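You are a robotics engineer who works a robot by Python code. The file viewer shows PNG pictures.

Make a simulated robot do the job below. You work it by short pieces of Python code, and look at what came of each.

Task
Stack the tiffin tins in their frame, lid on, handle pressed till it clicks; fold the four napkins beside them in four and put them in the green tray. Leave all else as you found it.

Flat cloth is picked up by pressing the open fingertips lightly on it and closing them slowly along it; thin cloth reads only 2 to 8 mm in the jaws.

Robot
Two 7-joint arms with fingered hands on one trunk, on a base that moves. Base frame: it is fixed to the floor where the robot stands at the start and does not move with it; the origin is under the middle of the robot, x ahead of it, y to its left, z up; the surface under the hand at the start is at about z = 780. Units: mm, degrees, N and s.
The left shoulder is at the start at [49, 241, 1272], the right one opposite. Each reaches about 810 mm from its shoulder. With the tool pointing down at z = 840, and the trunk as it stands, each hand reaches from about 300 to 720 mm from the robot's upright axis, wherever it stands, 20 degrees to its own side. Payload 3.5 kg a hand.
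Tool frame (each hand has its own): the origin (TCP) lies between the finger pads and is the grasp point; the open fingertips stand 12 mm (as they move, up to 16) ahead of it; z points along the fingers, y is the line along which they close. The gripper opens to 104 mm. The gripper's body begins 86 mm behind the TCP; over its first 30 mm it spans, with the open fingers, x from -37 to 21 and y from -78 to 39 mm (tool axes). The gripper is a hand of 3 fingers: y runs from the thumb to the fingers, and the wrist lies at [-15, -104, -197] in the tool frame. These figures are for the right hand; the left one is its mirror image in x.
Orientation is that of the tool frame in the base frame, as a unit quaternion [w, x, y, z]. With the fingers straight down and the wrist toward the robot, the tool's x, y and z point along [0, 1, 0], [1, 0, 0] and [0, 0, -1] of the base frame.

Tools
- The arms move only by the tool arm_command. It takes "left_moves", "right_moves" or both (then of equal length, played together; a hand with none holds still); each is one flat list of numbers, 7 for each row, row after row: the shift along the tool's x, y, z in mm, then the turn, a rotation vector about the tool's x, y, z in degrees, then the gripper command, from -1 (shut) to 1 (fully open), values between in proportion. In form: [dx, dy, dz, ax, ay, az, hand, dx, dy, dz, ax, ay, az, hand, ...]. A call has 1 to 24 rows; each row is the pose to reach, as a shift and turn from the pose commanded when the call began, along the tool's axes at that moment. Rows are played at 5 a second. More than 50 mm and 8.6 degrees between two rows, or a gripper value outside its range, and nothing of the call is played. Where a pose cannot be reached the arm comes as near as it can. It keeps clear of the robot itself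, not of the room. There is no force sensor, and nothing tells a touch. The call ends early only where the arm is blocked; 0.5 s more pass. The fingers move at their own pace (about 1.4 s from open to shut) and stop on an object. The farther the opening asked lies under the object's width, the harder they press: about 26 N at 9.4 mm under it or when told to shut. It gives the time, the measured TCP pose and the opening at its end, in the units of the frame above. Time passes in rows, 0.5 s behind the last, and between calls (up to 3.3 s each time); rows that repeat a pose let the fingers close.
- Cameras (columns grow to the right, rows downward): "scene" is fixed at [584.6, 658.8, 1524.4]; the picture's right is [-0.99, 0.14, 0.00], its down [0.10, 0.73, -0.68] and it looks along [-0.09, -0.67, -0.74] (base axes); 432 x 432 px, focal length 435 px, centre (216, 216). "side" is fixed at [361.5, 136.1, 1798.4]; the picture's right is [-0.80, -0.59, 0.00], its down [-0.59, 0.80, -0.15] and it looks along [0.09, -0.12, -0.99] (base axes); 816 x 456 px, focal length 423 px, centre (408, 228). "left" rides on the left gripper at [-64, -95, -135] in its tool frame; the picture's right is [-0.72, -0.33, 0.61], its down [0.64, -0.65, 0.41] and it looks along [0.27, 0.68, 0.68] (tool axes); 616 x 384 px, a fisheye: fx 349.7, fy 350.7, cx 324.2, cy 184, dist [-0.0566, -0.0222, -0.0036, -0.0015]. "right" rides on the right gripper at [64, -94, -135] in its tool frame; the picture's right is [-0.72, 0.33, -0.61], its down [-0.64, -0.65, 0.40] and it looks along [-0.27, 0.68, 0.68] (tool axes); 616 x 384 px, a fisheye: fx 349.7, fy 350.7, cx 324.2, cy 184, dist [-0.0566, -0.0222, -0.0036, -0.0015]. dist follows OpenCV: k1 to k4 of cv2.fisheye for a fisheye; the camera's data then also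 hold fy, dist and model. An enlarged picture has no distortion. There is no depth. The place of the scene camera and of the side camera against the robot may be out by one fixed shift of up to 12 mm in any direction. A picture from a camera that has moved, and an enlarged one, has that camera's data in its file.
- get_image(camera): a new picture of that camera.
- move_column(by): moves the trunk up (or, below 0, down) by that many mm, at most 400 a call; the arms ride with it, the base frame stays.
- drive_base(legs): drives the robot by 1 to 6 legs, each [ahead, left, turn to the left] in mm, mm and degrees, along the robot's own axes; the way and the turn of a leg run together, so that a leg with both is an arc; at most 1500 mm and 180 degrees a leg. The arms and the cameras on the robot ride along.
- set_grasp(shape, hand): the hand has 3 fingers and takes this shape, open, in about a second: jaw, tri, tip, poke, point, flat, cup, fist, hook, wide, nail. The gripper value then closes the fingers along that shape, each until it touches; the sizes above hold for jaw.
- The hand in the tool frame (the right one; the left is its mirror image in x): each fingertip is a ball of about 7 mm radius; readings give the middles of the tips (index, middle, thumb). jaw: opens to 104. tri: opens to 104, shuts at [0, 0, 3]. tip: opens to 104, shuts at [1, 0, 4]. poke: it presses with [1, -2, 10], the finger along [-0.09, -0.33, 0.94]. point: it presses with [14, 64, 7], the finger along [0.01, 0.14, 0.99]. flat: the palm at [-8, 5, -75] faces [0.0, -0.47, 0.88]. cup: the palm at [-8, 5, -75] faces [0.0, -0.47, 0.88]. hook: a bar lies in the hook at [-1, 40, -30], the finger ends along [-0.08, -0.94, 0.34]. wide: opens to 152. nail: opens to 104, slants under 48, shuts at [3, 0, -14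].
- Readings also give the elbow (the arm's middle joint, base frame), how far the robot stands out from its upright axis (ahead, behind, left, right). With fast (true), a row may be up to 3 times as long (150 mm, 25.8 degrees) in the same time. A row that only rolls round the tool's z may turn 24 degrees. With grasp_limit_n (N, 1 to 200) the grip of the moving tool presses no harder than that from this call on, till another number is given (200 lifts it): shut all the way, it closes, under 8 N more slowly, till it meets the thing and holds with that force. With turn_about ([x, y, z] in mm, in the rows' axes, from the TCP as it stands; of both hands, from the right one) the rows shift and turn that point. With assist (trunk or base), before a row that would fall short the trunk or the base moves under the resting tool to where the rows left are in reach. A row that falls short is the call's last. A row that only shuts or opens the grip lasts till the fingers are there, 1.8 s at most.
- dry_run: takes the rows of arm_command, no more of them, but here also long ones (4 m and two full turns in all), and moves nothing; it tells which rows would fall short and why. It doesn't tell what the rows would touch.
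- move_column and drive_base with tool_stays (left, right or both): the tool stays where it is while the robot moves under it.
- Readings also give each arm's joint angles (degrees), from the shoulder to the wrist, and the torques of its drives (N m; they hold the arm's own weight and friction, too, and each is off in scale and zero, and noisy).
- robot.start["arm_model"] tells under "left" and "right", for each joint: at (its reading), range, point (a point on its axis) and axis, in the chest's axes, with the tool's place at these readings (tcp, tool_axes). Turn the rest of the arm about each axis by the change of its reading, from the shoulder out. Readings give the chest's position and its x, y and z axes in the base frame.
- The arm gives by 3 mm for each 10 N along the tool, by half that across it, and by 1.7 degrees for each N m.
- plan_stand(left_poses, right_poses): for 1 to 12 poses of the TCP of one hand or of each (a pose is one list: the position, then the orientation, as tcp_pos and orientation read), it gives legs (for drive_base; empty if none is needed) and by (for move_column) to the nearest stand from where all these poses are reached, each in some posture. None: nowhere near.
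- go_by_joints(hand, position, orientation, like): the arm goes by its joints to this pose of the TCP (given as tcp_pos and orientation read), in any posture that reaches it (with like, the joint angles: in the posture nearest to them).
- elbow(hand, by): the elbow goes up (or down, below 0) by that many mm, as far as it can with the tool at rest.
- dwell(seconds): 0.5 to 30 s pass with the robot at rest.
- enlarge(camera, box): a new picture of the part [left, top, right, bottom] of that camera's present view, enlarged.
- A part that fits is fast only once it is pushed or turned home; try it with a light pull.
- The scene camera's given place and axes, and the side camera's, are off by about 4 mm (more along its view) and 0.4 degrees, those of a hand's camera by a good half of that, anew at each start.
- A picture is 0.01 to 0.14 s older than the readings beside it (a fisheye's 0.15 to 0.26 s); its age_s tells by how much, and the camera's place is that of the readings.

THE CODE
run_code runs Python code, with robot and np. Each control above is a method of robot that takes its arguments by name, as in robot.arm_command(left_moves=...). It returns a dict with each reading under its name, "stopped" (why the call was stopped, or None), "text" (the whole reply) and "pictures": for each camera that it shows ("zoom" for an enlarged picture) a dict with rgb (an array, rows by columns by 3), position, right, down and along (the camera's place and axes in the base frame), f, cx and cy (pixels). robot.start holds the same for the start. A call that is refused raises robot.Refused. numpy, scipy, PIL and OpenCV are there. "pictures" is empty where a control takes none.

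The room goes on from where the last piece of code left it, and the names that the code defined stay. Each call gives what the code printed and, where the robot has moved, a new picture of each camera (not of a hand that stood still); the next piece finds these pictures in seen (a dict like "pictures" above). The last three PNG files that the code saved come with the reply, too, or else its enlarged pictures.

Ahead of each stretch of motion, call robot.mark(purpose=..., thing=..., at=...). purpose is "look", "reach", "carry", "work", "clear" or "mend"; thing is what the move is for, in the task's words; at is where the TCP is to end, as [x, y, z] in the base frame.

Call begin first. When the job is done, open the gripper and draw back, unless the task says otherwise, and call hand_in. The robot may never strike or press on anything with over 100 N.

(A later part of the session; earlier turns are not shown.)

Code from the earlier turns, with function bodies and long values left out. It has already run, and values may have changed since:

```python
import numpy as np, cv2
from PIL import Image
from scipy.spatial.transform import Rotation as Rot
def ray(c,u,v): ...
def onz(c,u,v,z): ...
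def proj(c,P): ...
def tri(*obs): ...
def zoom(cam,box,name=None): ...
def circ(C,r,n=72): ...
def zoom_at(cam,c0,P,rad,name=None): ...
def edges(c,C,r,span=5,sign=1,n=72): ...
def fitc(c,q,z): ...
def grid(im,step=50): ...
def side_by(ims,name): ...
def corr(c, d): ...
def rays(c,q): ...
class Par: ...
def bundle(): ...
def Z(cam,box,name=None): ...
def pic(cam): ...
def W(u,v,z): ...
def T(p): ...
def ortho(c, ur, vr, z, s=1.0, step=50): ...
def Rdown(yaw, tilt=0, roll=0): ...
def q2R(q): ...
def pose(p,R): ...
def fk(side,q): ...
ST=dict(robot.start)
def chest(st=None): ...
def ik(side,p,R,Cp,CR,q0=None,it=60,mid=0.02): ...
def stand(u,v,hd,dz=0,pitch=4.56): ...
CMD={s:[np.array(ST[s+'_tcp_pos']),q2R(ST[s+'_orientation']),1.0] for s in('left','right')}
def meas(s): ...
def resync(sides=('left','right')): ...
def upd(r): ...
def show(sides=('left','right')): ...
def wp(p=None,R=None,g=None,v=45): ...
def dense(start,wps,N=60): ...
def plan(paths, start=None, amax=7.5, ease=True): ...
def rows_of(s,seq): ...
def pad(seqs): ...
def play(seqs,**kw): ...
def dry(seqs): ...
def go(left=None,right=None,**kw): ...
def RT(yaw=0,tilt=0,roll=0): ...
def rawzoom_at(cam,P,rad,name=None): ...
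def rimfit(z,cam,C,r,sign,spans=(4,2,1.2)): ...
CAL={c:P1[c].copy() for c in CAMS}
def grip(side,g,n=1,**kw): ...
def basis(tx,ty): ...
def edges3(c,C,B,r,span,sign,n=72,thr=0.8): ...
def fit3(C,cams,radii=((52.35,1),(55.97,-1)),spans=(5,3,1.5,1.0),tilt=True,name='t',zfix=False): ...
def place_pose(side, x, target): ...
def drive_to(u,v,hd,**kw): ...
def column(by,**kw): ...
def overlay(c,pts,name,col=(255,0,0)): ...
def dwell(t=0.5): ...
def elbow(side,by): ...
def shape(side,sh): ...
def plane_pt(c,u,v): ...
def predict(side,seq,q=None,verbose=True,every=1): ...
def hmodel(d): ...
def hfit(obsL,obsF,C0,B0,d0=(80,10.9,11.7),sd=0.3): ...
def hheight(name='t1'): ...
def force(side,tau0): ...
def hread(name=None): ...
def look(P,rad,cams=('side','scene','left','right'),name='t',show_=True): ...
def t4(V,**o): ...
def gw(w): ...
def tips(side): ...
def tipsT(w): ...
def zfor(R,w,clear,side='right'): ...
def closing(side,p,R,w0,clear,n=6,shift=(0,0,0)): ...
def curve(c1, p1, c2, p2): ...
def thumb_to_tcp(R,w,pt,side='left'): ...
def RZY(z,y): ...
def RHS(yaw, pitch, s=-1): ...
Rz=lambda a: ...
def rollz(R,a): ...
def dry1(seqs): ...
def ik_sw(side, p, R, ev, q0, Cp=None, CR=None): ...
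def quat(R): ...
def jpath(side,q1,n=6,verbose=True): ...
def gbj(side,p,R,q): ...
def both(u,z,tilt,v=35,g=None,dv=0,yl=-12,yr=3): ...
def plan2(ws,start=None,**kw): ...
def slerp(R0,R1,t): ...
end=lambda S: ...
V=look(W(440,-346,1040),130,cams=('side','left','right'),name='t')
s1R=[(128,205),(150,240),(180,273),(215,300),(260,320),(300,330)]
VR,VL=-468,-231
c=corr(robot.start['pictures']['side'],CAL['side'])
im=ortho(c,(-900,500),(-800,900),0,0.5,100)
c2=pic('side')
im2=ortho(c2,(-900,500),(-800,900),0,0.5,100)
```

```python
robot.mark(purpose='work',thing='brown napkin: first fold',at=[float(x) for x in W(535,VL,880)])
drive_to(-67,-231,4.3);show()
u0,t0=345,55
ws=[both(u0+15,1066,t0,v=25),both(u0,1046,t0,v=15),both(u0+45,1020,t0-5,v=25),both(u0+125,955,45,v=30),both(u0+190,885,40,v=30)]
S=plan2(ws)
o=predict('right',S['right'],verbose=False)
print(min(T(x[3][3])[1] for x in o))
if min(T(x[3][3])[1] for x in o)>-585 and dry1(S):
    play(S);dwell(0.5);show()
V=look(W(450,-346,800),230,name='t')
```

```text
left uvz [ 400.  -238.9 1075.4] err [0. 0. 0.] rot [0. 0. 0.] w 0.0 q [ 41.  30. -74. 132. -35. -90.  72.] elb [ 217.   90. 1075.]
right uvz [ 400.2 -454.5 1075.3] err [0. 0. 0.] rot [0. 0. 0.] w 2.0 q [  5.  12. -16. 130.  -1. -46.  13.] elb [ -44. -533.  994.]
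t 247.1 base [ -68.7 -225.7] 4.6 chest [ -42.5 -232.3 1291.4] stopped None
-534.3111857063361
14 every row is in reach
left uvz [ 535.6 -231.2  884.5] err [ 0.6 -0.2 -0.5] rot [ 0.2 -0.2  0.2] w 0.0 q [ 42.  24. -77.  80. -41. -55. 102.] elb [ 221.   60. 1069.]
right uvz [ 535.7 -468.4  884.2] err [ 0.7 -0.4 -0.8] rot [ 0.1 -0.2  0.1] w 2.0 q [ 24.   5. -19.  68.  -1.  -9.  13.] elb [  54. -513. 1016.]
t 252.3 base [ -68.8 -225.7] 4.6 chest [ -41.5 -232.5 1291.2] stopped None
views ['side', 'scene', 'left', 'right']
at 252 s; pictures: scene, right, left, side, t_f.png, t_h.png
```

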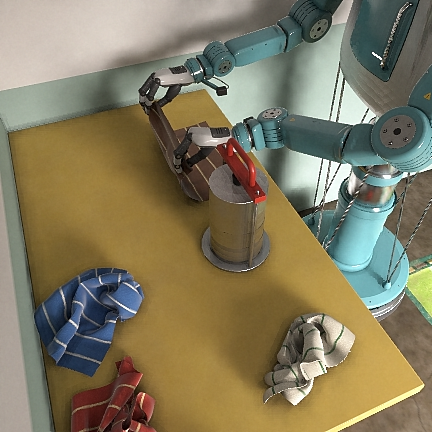

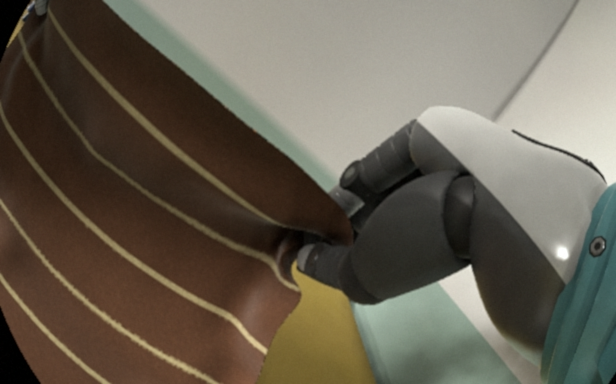

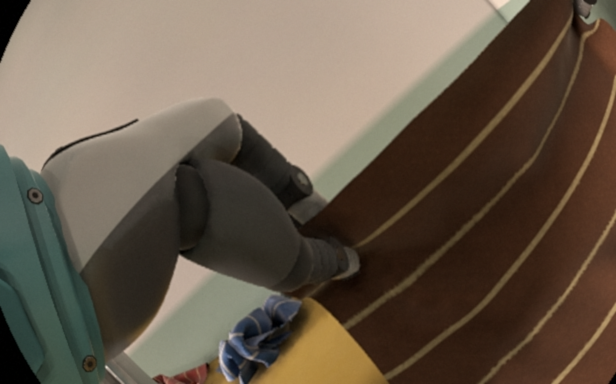

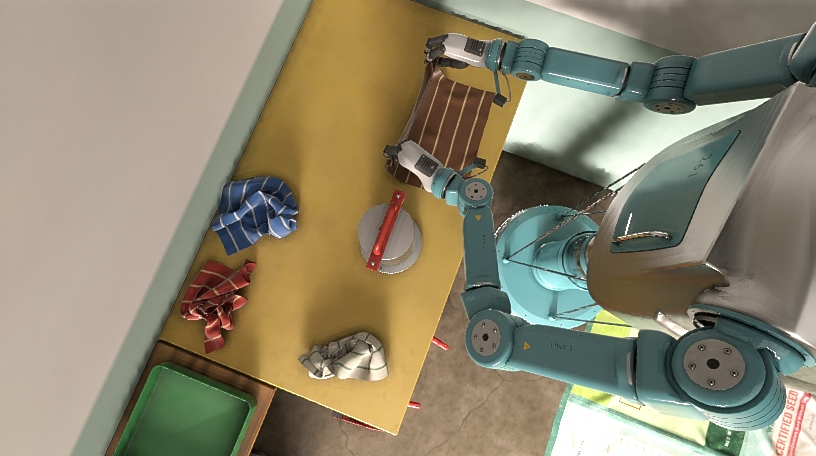

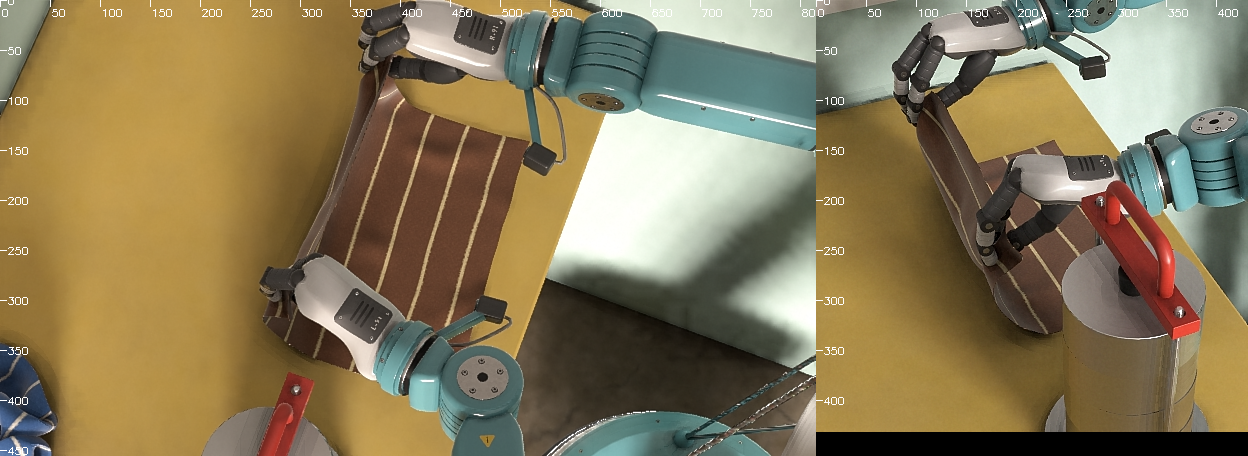

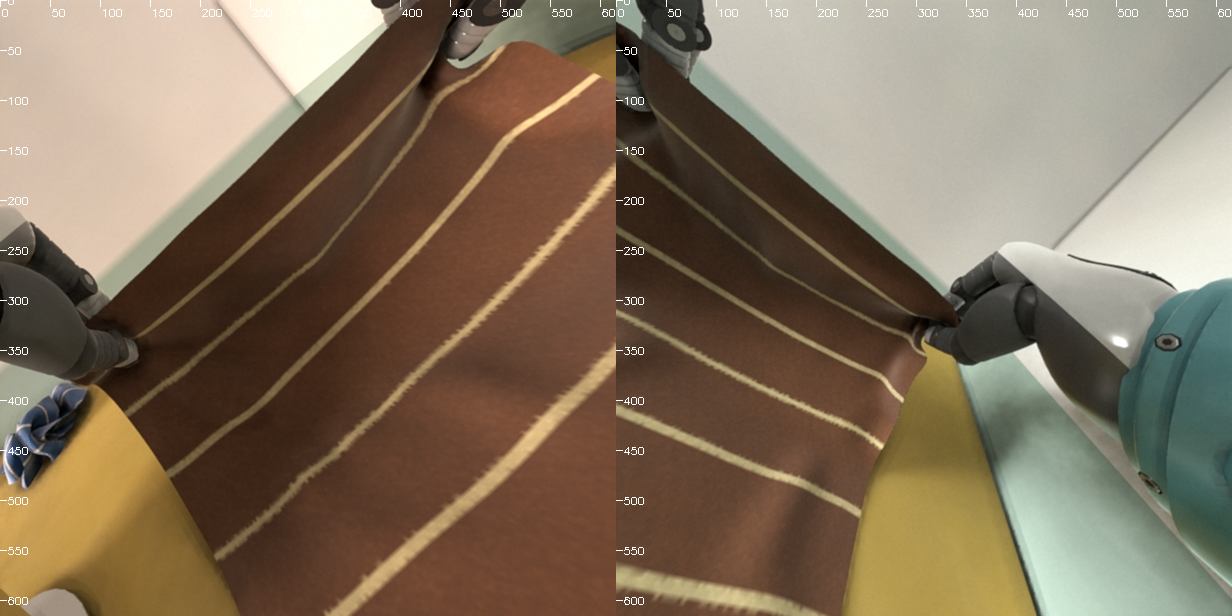

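```python
im=ortho(V['side'],(290,600),(-560,-140),784,2.5,50)
im2=ortho(V['scene'],(290,600),(-560,-140),784,2.5,50)
Image.fromarray(im).save('a.png');Image.fromarray(im2).save('b.png')
print(tips('left'),tips('right'))
```

```text
[[ 537.6 -237.7  881.1]
 [ 541.3 -220.7  880.5]
 [ 532.  -229.3  875.8]] [[ 540.8 -460.6  885.6]
 [ 542.5 -478.   885.9]
 [ 534.  -469.2  880.7]]
at 252 s; pictures: a.png, b.png
```

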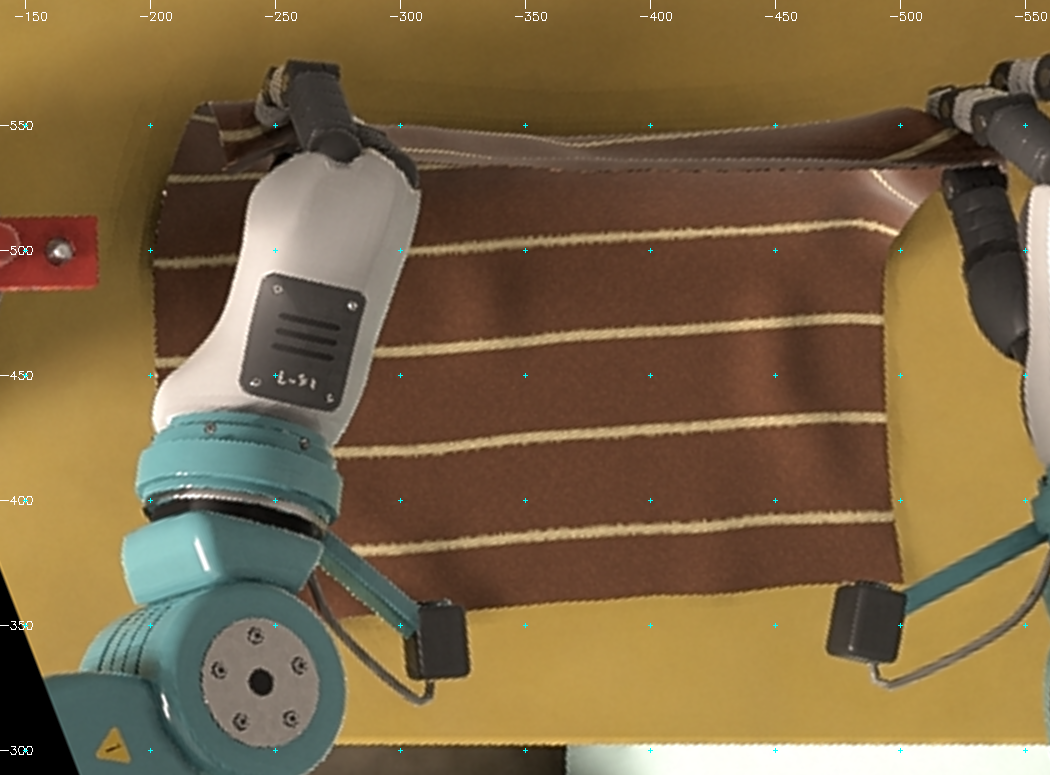

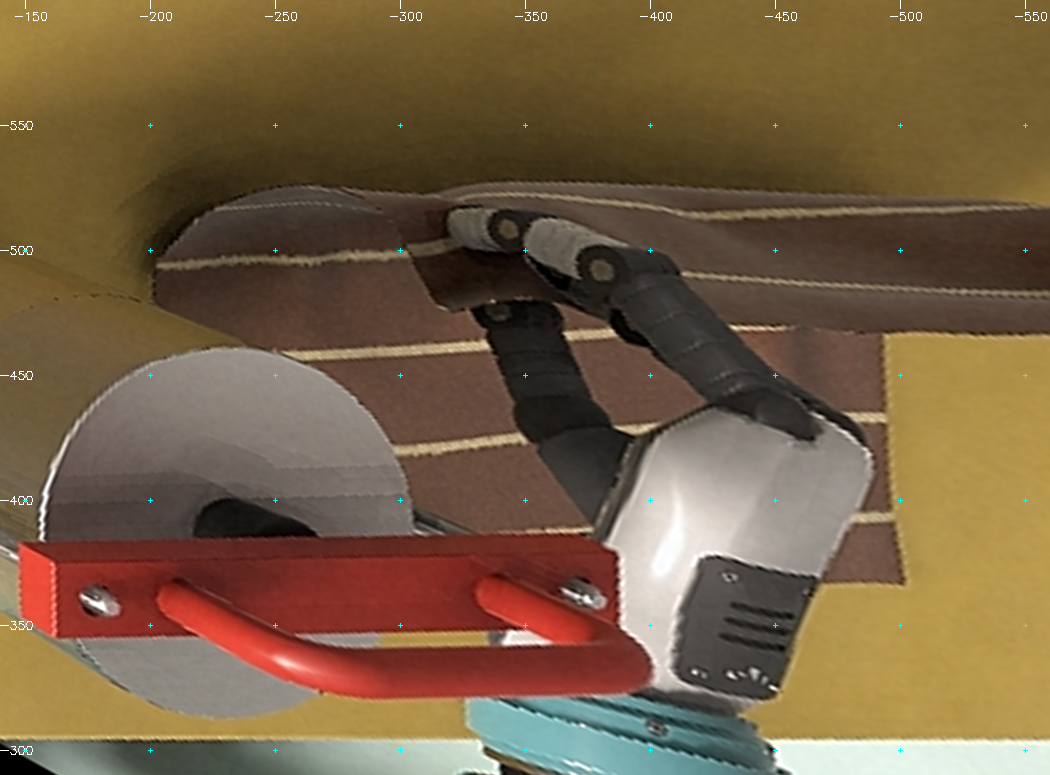

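```python
def two(pl,pr,tilt,v=30,g=None,yl=-10,yr=3): return wp(W(*pl),RT(yl,tilt),g,v),wp(W(*pr),RT(yr,tilt),g,v)
ws=[two((480,-231,874),(490,-469,872),41),two((425,-232,846),(438,-470,843),42,v=28),two((392,-232,816),(406,-470,812),42,v=22),two((382,-232,803),(396,-470,799),42,v=12)]
S=plan2(ws)
o=predict('right',S['right'],verbose=False)
robot.mark(purpose='work',thing='brown napkin: first fold',at=[float(x) for x in ws[-1][0]['p']])
if min(T(x[3][3])[1] for x in o)>-585 and dry1(S):
    play(S);show()
V=look(W(430,-346,800),200,name='t')
Image.fromarray(ortho(V['side'],(290,600),(-560,-140),786,2.5,50)).save('a.png')
```

```text
9 every row is in reach
left uvz [ 382.3 -232.7  802.3] err [ 0.3 -0.7 -0.7] rot [-0.3  0.2 -0. ] w 0.0 q [ 25.  21. -85.  82. -61. -72. 113.] elb [ 145.   59. 1018.]
right uvz [ 396.2 -469.8  799. ] err [0.2 0.2 0. ] rot [-0.3  0.3  0.1] w 2.0 q [ -1.   7. -14.  78.  -5.   6.  10.] elb [ -69. -501.  988.]
t 254.4 base [ -68.8 -225.7] 4.6 chest [ -41.5 -232.5 1291.2] stopped None
views ['side', 'scene', 'left', 'right']
at 258 s; pictures: scene, right, left, side, t_f.png, t_h.png, a.png
```

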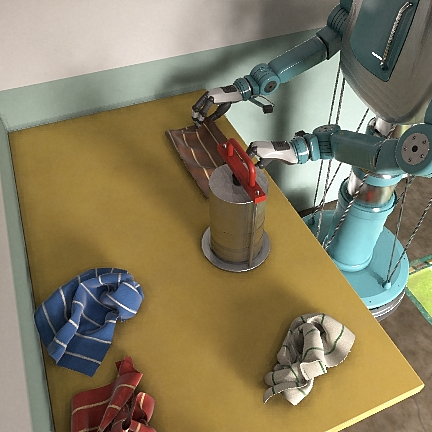

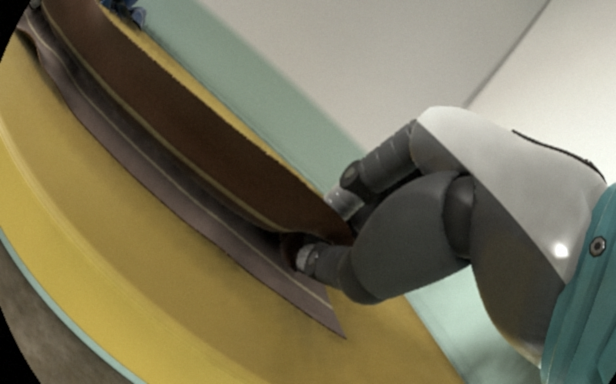

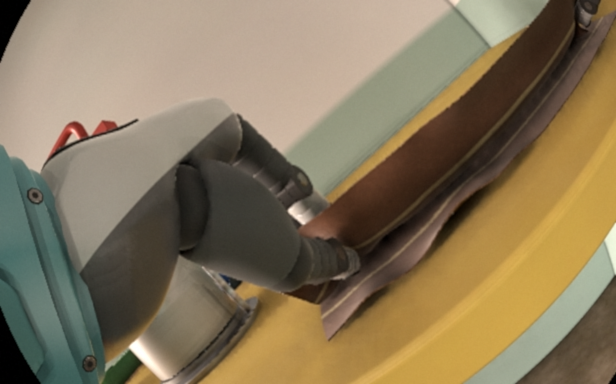

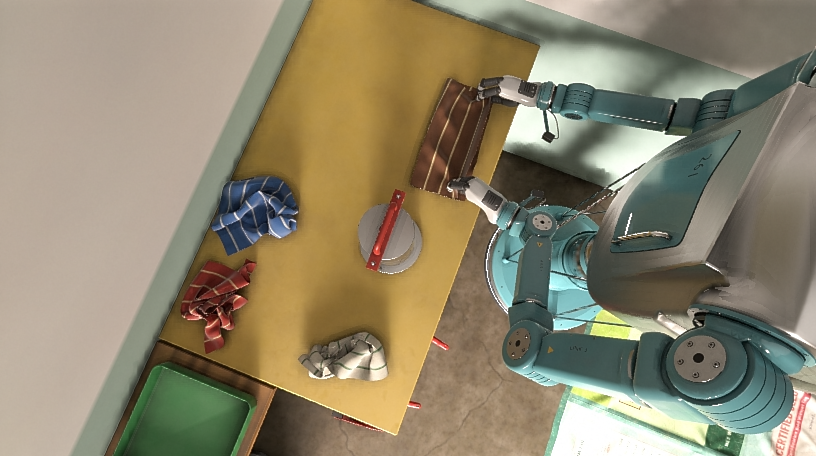

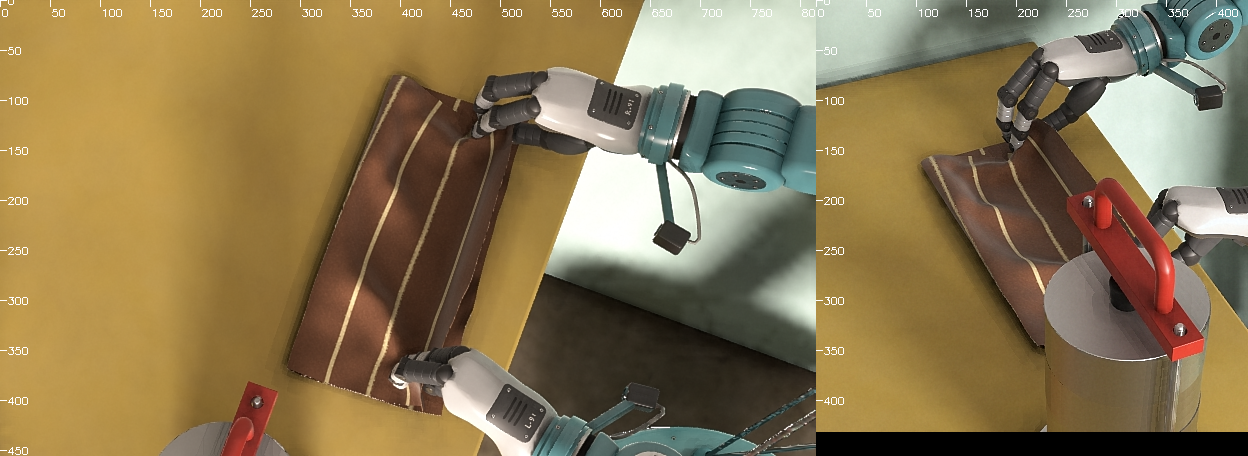

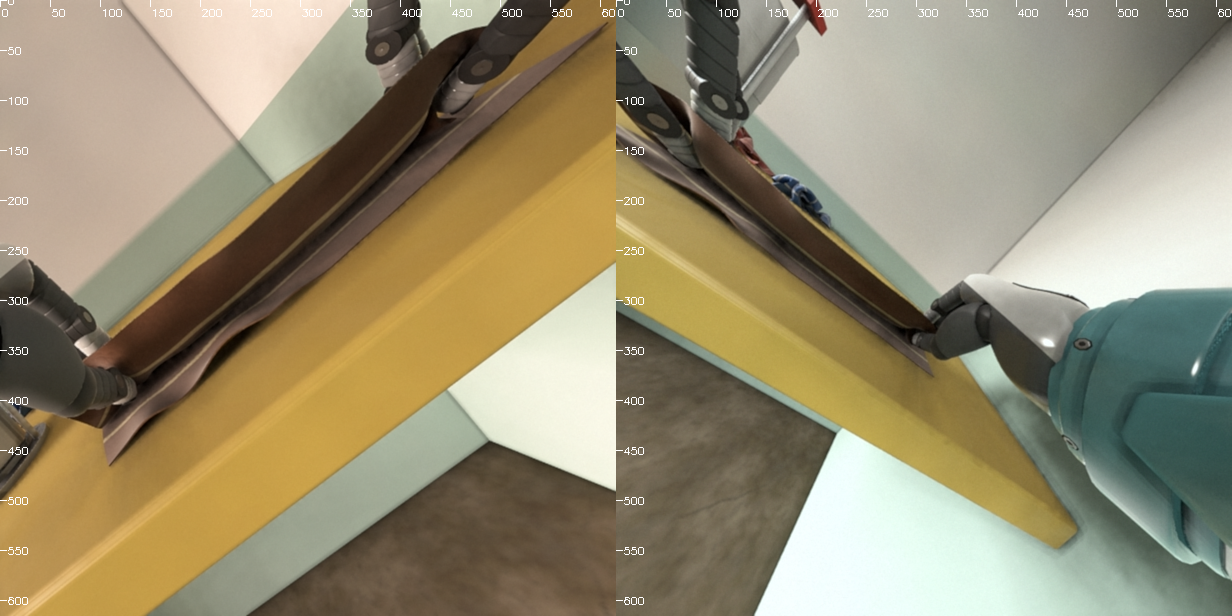

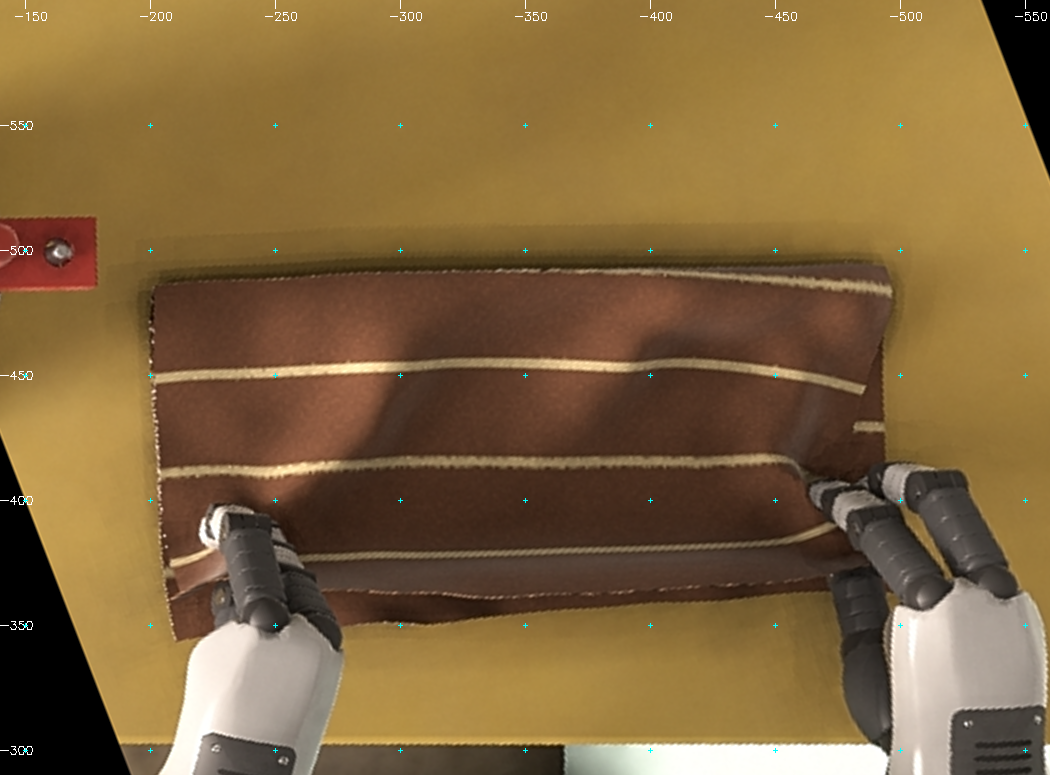

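```python
V=look(W(405,-475,795),60,name='t')
```

```text
views ['side', 'scene', 'left', 'right']
at 258 s; pictures: t_f.png, t_h.png
```

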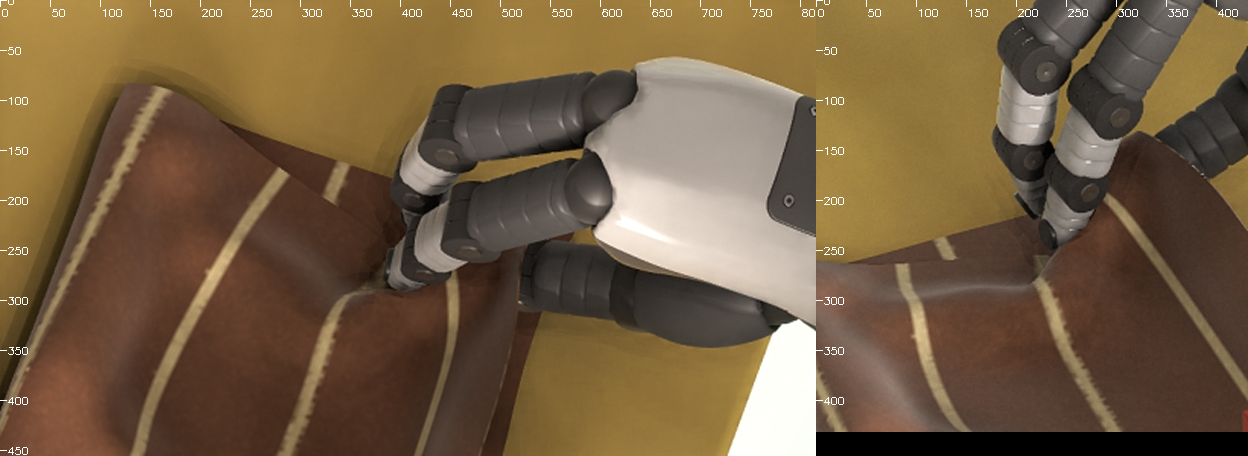

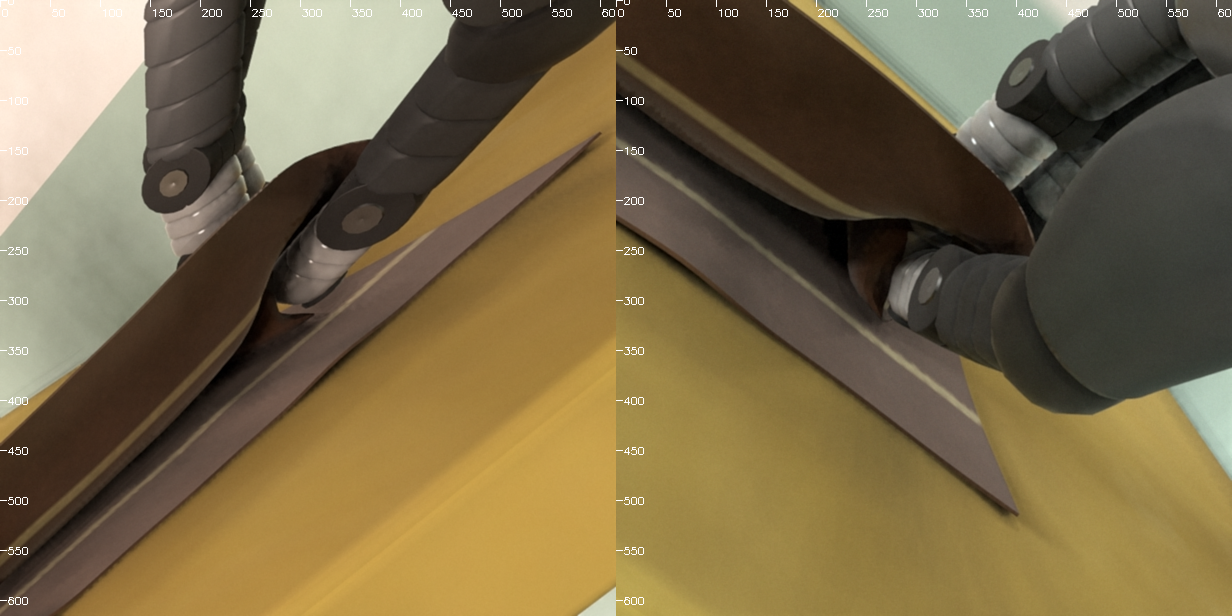

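```python
ws=[two((383,-232,803),(410,-472,800),42,v=14),
    two((385,-232,810),(412,-473,808),42,v=10,g=gw(20)),
    two((362,-230,812),(388,-480,812),42,v=18,g=gw(22)),
    two((330,-222,818),(352,-488,818),42,v=25,g=gw(24)),
    two((315,-200,860),(345,-478,860),40,v=35,g=gw(40))]
S=plan2(ws[:1]);S1=plan2(ws[1:],start=end(S))
S1={s:[(p+(W(*T(S[s][-1][0]))-p)*0,R,g) for p,R,g in S1[s]] for s in S1}
S={s:S[s]+S1[s] for s in S}
for a in S['right']: print(T(a[0]),round(a[2],2))
o=predict('right',S['right'],verbose=False)
robot.mark(purpose='clear',thing='brown napkin',at=[float(x) for x in ws[-1][0]['p']])
if min(T(x[3][3])[1] for x in o)>-585 and dry1(S):
    play(S);show()
V=look(W(430,-346,800),200,cams=('side','scene'),name='t')
Image.fromarray(ortho(V['side'],(290,600),(-560,-140),786,2.5,50)).save('a.png')
```

```text
[ 403.  -471.   799.5] -1.0
[ 410. -472.  800.] -1.0
[ 411.3 -472.3  803.8] -0.81
[ 406.9 -475.2  810. ] -0.59
[ 391.1 -479.2  811.6] -0.58
[ 370.4 -484.3  814.1] -0.56
[ 350.7 -487.9  819.8] -0.53
[ 345.5 -482.6  845.6] -0.34
[ 345. -478.  860.] -0.23
9 every row is in reach
left uvz [ 315.9 -200.5  859.7] err [ 0.9 -0.5 -0.3] rot [ 0.   0.2 -0.1] w 38.6 q [ 21.  32. -87. 108. -60. -82. 101.] elb [ 127.  117. 1030.]
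right uvz [ 345.6 -478.1  860. ] err [ 0.6 -0.1  0. ] rot [-0.2 -0.1  0.1] w 37.1 q [-12.  13. -13. 103.  -3.  -8.  12.] elb [-135. -522.  999.]
t 260.5 base [ -68.8 -225.7] 4.6 chest [ -41.5 -232.5 1291.5] stopped None
views ['side', 'scene']
at 261 s; pictures: scene, right, left, side, t_f.png, a.png
```

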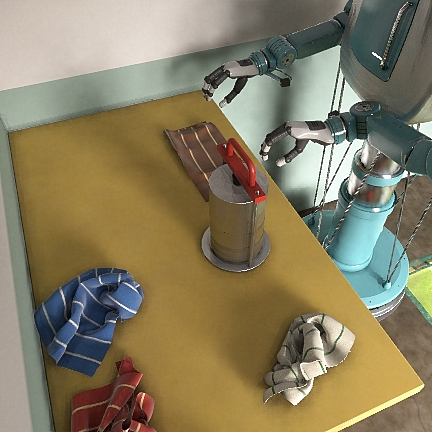

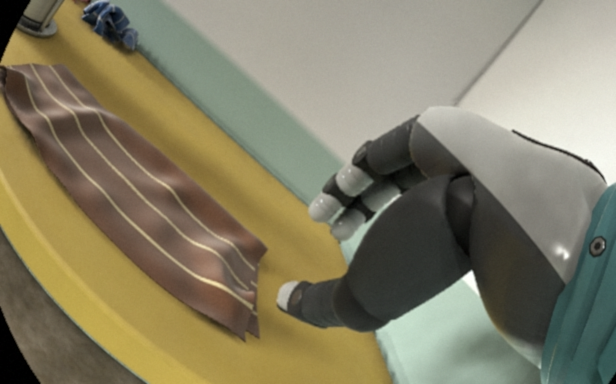

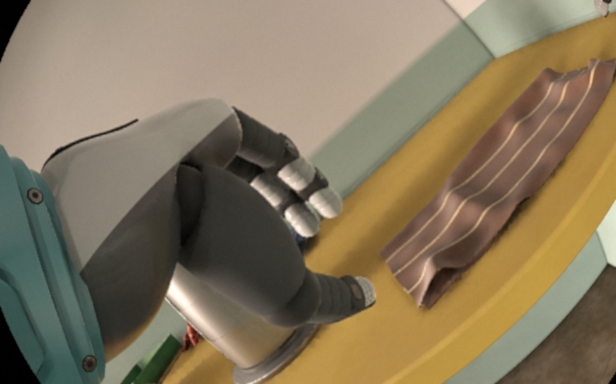

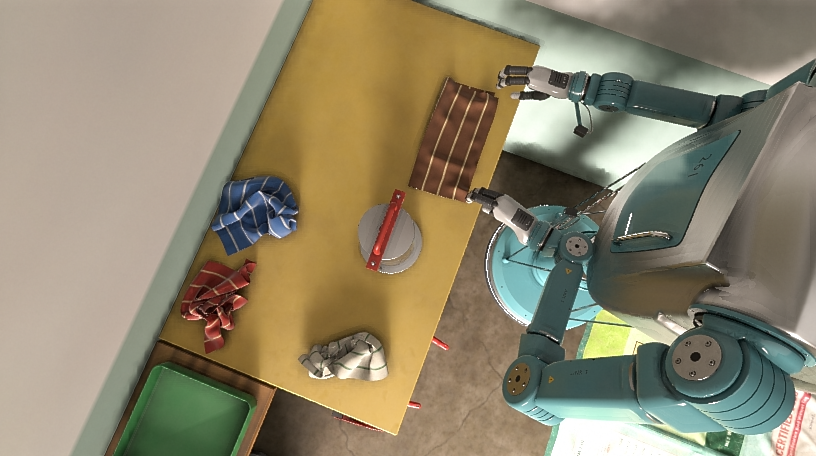

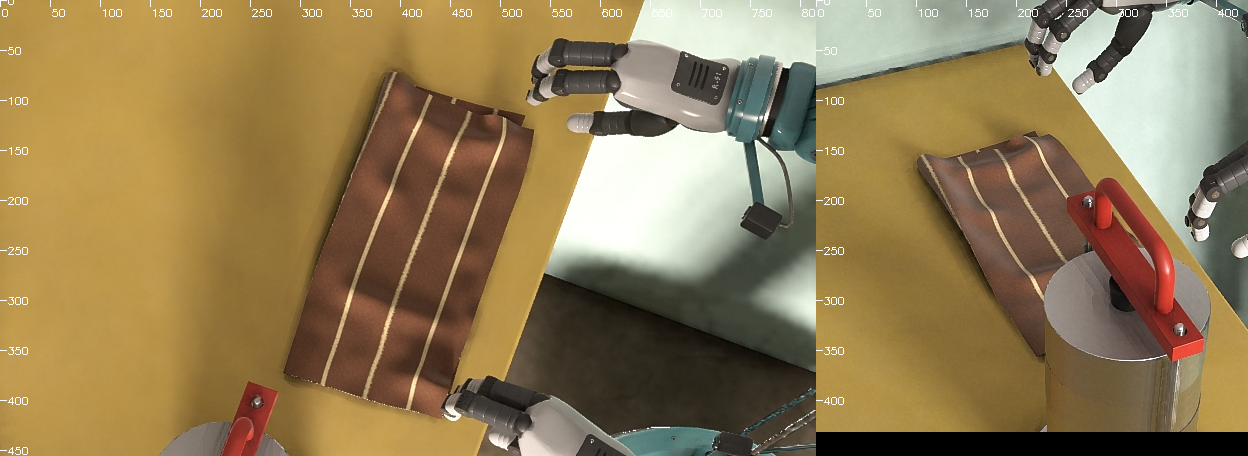

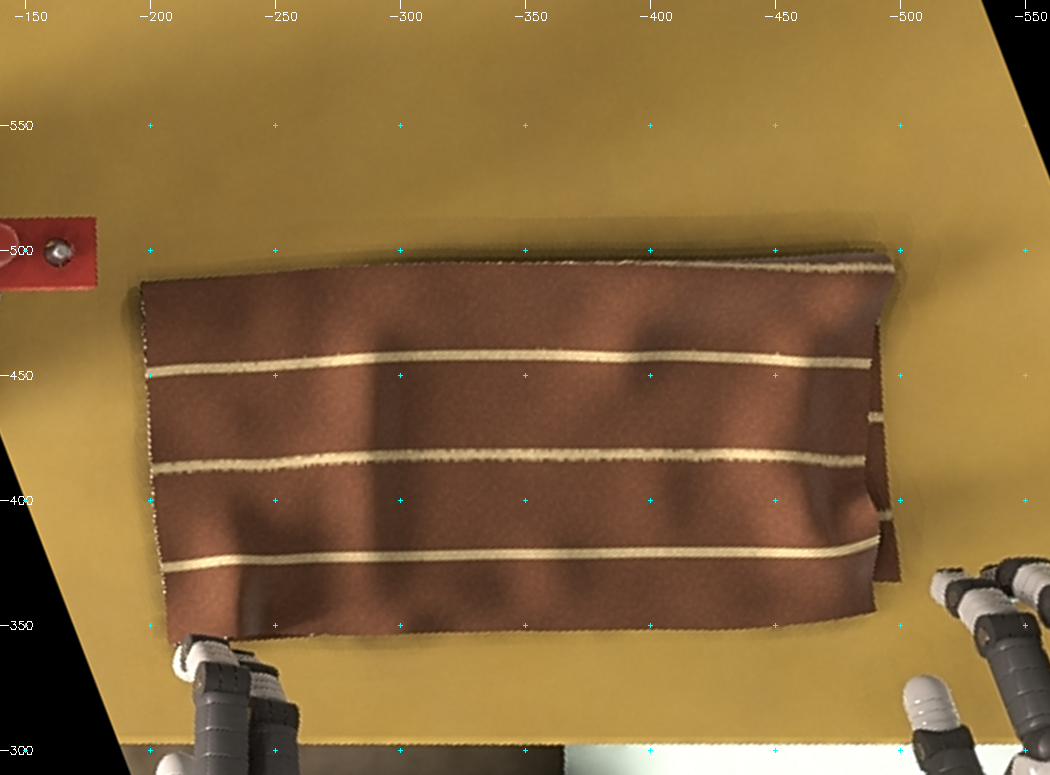

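```python
Rp=RT(87,2)
for nm,ws in (('R->L',[wp(W(385,-460,880),RT(40,22),gw(50)),wp(W(425,-478,825),Rp),wp(W(427,-478,792),Rp),wp(W(424,-430,880),Rp),wp(W(420,-340,905),Rp),wp(W(416,-240,805),RT(87,-10))]),
              ('L->R',[wp(W(385,-380,880),RT(40,22),gw(50)),wp(W(414,-215,825),Rp),wp(W(414,-215,792),Rp),wp(W(417,-270,880),Rp),wp(W(420,-350,905),Rp),wp(W(427,-460,805),RT(87,0))])):
    S=plan({'right':ws});print(nm);o=predict('right',S['right'],every=3);dry1(S)
```

```text
R->L
r 0 [ 350. -475.  865.] e 0.0 mg 39 elb [-124. -553. 1004.] wr [ 149. -514.  956.] frame 376 [-10.  19. -17. 105.   1. -11.  13.]
r 3 [ 371. -463.  878.] e 0.0 mg 42 elb [ -30. -680. 1072.] wr [ 213. -560. 1003.] frame 358 [ 18.  44. -46. 102.  30. -15.  13.]
r 6 [ 391. -461.  879.] e 0.0 mg 55 elb [  47. -697. 1122.] wr [ 289. -589. 1031.] frame 351 [ 44.  46. -67.  89.  94. -24. -45.]
r 9 [ 407. -468.  868.] e 0.0 mg 58 elb [ 102. -661. 1124.] wr [ 363. -599. 1043.] frame 355 [ 52.  35. -65.  68. 105. -50. -71.]
r 12 [ 425. -478.  824.] e 0.0 mg 11 elb [ 192. -538. 1147.] wr [ 434. -590. 1017.] frame 361 [  64.    8.  -67.   13.  106.  -73. -109.]
r 15 [ 424. -430.  880.] e 0.0 mg 43 elb [ 168. -596. 1145.] wr [ 433. -542. 1073.] frame 314 [ 62.  20. -69.  50. 101. -68. -82.]
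r 18 [ 419. -304.  894.] e 0.0 mg 33 elb [ 188. -545. 1144.] wr [ 428. -411. 1090.] frame 192 [ 64.  10. -74.  57.  93. -61. -64.]
r 21 [ 416. -240.  805.] e 3.6 mg 3 elb [ 187. -388. 1149.] wr [ 423. -310. 1019.] frame 133 [ 62. -20. -79.  11.  90. -55. -78.]
22 right hand would fall short: row 14, 22 (row 14: the arm is stretched; short by 21.0 mm and 0.0 degrees; the last pose is in reach with the trunk moved by -100.0 mm; with assist the robot looks for a place from which the
L->R
r 0 [ 350. -469.  865.] e 0.0 mg 39 elb [-124. -548. 1002.] wr [ 150. -509.  956.] frame 371 [-10.  18. -17. 105.   0. -12.  13.]
r 3 [ 373. -419.  878.] e 0.0 mg 41 elb [ -31. -644. 1043.] wr [ 215. -517. 1003.] frame 316 [ 14.  36. -42. 103.  25. -22.  10.]
r 6 [ 390. -357.  879.] e 0.0 mg 51 elb [  69. -650. 1086.] wr [ 289. -485. 1032.] frame 252 [ 41.  34. -66.  93.  57. -27. -12.]
r 9 [ 403. -286.  867.] e 0.0 mg 41 elb [ 141. -582. 1099.] wr [ 360. -417. 1043.] frame 181 [ 52.  18. -72.  75.  79. -41. -41.]
r 12 [ 414. -215.  823.] e 0.0 mg 9 elb [ 188. -422. 1134.] wr [ 423. -327. 1017.] frame 115 [ 59. -14. -72.  23.  95. -55. -81.]
r 15 [ 417. -268.  878.] e 0.0 mg 27 elb [ 190. -515. 1135.] wr [ 426. -380. 1072.] frame 160 [ 62.   4. -74.  52.  92. -59. -65.]
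r 18 [ 422. -393.  892.] e 0.0 mg 41 elb [ 171. -589. 1144.] wr [ 432. -504. 1086.] frame 278 [ 62.  18. -69.  56.  98. -67. -75.]
r 21 [ 427. -460.  805.] e 3.2 mg 9 elb [ 192. -520. 1141.] wr [ 432. -564. 1004.] frame 343 [  62.    5.  -64.   11.  101.  -69. -108.]
22 right hand would fall short: row 14, 22 (row 14: the arm is stretched; short by 14.0 mm and 0.0 degrees; the last pose is in reach with the trunk moved by -100.0 mm; with assist the robot looks for a place from which the
at 261 s; pictures: scene, side
```

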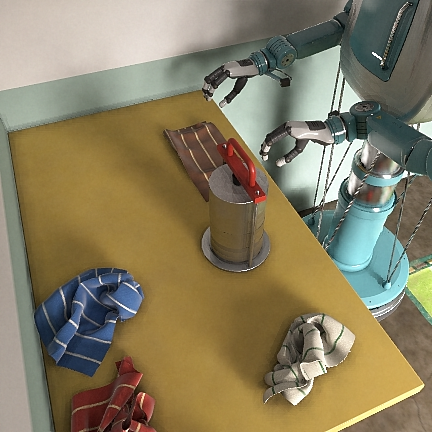

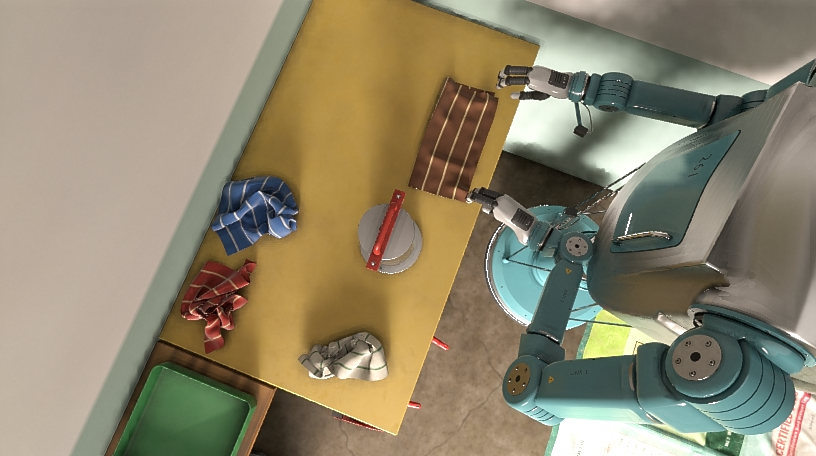

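```python
def rotx(R,a): return R@Rot.from_euler('x',a,degrees=True).as_matrix()
for yaw,pit in((-2,-55),(-2,-70),(-2,-85),(10,-60),(20,-60)):
    Rp=rotx(RHS(yaw,pit,-1),-8)
    Re=rotx(RHS(yaw,pit,-1),30)
    ws=[wp(W(385,-380,880),slerp(CMD['right'][1],Rp,0.5),gw(50)),wp(W(414,-215,825),Rp),wp(W(414,-215,792),Rp),wp(W(417,-270,880),slerp(Rp,Re,0.3)),wp(W(420,-350,905),slerp(Rp,Re,0.6)),wp(W(427,-460,805),Re)]
    S=plan({'right':ws});print(yaw,pit,'z',T(Rp[:,2]).round(2),T(Re[:,2]).round(2),'y',T(Rp[:,1]).round(2));o=predict('right',S['right'],every=6)
    S['left']=plan({'left':[wp(W(280,20,930))]})['left']
    dry1(S)
```

```text
-2 -55 z [ 0.6 -0.2 -0.8] [ 0.5  0.5 -0.7] y [-0.1 -1.   0.1]
r 0 [ 349. -472.  865.] e 0.0 mg 30 elb [-134. -492.  995.] wr [ 142. -488.  948.] frame 373 [-13.   7. -11. 104.  -5.  -9.  11.]
r 6 [ 385. -380.  880.] e 0.0 mg 14 elb [ -60. -409.  994.] wr [ 197. -301.  973.] frame 274 [ -2.  -9. -33.  91. -77. -55. 100.]
r 12 [ 412. -230.  846.] e 33.2 mg 0 elb [ 136. -365. 1093.] wr [ 270. -138.  997.] frame 127 [  46.  -23.  -90.   45.   -2. -100.  166.]
r 18 [ 420. -356.  905.] e 0.0 mg 17 elb [ 122. -531. 1061.] wr [ 285. -304. 1075.] frame 240 [ 43.   9. -69.  92.  -1. -98. 151.]
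r 22 [ 427. -460.  805.] e 0.0 mg 27 elb [  66. -616. 1059.] wr [ 286. -463.  979.] frame 343 [ 36.  27. -64.  84.   8. -59. 145.]
23 right hand would fall short: row 12, 13, 14, 15, 16 (row 12: the arm would meet the robot's body; short by 28.0 mm and 7.0 degrees; another posture of the arm reaches the last pose; with assist the robot looks for a plac
-2 -70 z [ 0.3 -0.1 -0.9] [ 0.3  0.5 -0.8] y [-0.1 -1.   0.1]
r 0 [ 349. -472.  865.] e 0.0 mg 30 elb [-134. -490.  995.] wr [ 143. -486.  950.] frame 373 [-13.   7. -11. 105.  -6. -10.  11.]
r 6 [ 385. -380.  880.] e 0.0 mg 14 elb [ -41. -411.  995.] wr [ 213. -292.  993.] frame 272 [  2.  -9. -36.  91. -70. -64.  90.]
r 12 [ 412. -232.  847.] e 39.1 mg 0 elb [ 156. -368. 1113.] wr [ 300. -145. 1025.] frame 125 [  52.  -23.  -90.   44.   13. -101.  157.]
r 18 [ 420. -355.  905.] e 0.0 mg 16 elb [ 181. -538. 1129.] wr [ 333. -305. 1104.] frame 231 [ 61.   9. -82.  83.  31. -99. 156.]
r 22 [ 427. -460.  805.] e 0.0 mg 30 elb [ 123. -619. 1106.] wr [ 336. -465. 1009.] frame 343 [ 52.  26. -79.  76.  35. -65. 142.]
23 right hand would fall short: row 12, 13, 14, 15, 16 (row 12: the arm would meet the robot's body; short by 28.0 mm and 7.0 degrees; another posture of the arm reaches the last pose; with assist the robot looks for a plac
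-2 -85 z [ 0.1 -0.1 -1. ] [ 0.1  0.5 -0.9] y [-0.1 -1.   0.1]
r 0 [ 349. -472.  865.] e 0.0 mg 29 elb [-133. -489.  995.] wr [ 143. -485.  952.] frame 374 [-13.   6. -11. 105.  -6. -11.  11.]
r 6 [ 385. -381.  880.] e 0.0 mg 14 elb [ -19. -413.  997.] wr [ 229. -285. 1009.] frame 270 [  7.  -9. -38.  91. -64. -72.  81.]
r 12 [ 411. -235.  849.] e 48.1 mg 0 elb [ 170. -371. 1131.] wr [ 328. -156. 1046.] frame 120 [  57.  -23.  -90.   42.   25. -101.  146.]
r 18 [ 420. -353.  905.] e 0.0 mg 16 elb [ 206. -511. 1165.] wr [ 388. -303. 1121.] frame 217 [ 69.   3. -86.  68.  50. -99. 147.]
r 22 [ 427. -460.  805.] e 0.0 mg 42 elb [ 160. -587. 1126.] wr [ 392. -467. 1026.] frame 343 [ 59.  19. -81.  61.  53. -72. 128.]
23 right hand would fall short: row 11, 12, 13, 14, 15, 16, 17 (row 11: the arm would meet the robot's body; short by 5.0 mm and 1.0 degrees; another posture of the arm reaches the last pose; with assist the robot looks for
10 -60 z [ 0.5 -0.1 -0.9] [ 0.3  0.6 -0.8] y [ 0.1 -1.   0.1]
r 0 [ 350. -471.  865.] e 0.0 mg 30 elb [-133. -492.  995.] wr [ 143. -487.  950.] frame 372 [-13.   7. -11. 105.  -5. -10.  11.]
r 6 [ 390. -358.  879.] e 0.0 mg 14 elb [ -41. -410.  995.] wr [ 209. -285.  988.] frame 253 [  2.  -9. -37.  90. -69. -61.  96.]
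r 12 [ 414. -221.  805.] e 29.3 mg 0 elb [ 129. -363. 1087.] wr [ 270. -151.  971.] frame 117 [ 44. -23. -90.  40.  -2. -88. 160.]
r 18 [ 424. -426.  862.] e 0.0 mg 33 elb [ 103. -631. 1096.] wr [ 300. -438. 1047.] frame 309 [ 48.  29. -73.  93.  20. -70. 139.]
r 20 [ 427. -460.  805.] e 0.0 mg 39 elb [  89. -637. 1089.] wr [ 306. -490.  991.] frame 343 [ 45.  31. -74.  81.  24. -53. 133.]
21 right hand would fall short: row 11, 12, 13, 14 (row 11: the arm would meet the robot's body; short by 22.0 mm and 5.0 degrees; another posture of the arm reaches the last pose; with assist the robot looks for a place fr
20 -60 z [ 0.5  0.  -0.9] [ 0.2  0.6 -0.8] y [ 0.3 -0.9  0.1]
r 0 [ 350. -470.  866.] e 0.0 mg 30 elb [-132. -493.  995.] wr [ 144. -487.  951.] frame 371 [-13.   7. -11. 105.  -5. -11.  12.]
r 6 [ 394. -340.  876.] e 0.0 mg 13 elb [ -34. -410.  996.] wr [ 213. -278.  994.] frame 235 [  4. -10. -39.  90. -65. -62.  95.]
r 12 [ 416. -242.  845.] e 0.0 mg 9 elb [ 144. -410. 1082.] wr [ 274. -175. 1005.] frame 135 [ 47. -14. -88.  58.  -2. -92. 150.]
r 18 [ 426. -450.  825.] e 0.0 mg 52 elb [  86. -643. 1092.] wr [ 310. -496. 1010.] frame 334 [ 45.  32. -70.  84.  29. -52. 120.]
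r 19 [ 427. -460.  805.] e 0.0 mg 55 elb [  85. -640. 1089.] wr [ 313. -510.  991.] frame 343 [ 44.  32. -71.  79.  31. -47. 117.]
20 right hand would fall short: row 11, 12 (row 11: the arm would meet the robot's body; short by 40.0 mm and 5.0 degrees; another posture of the arm reaches the last pose; with assist the robot looks for a place from which
at 261 s; pictures: scene, side
```

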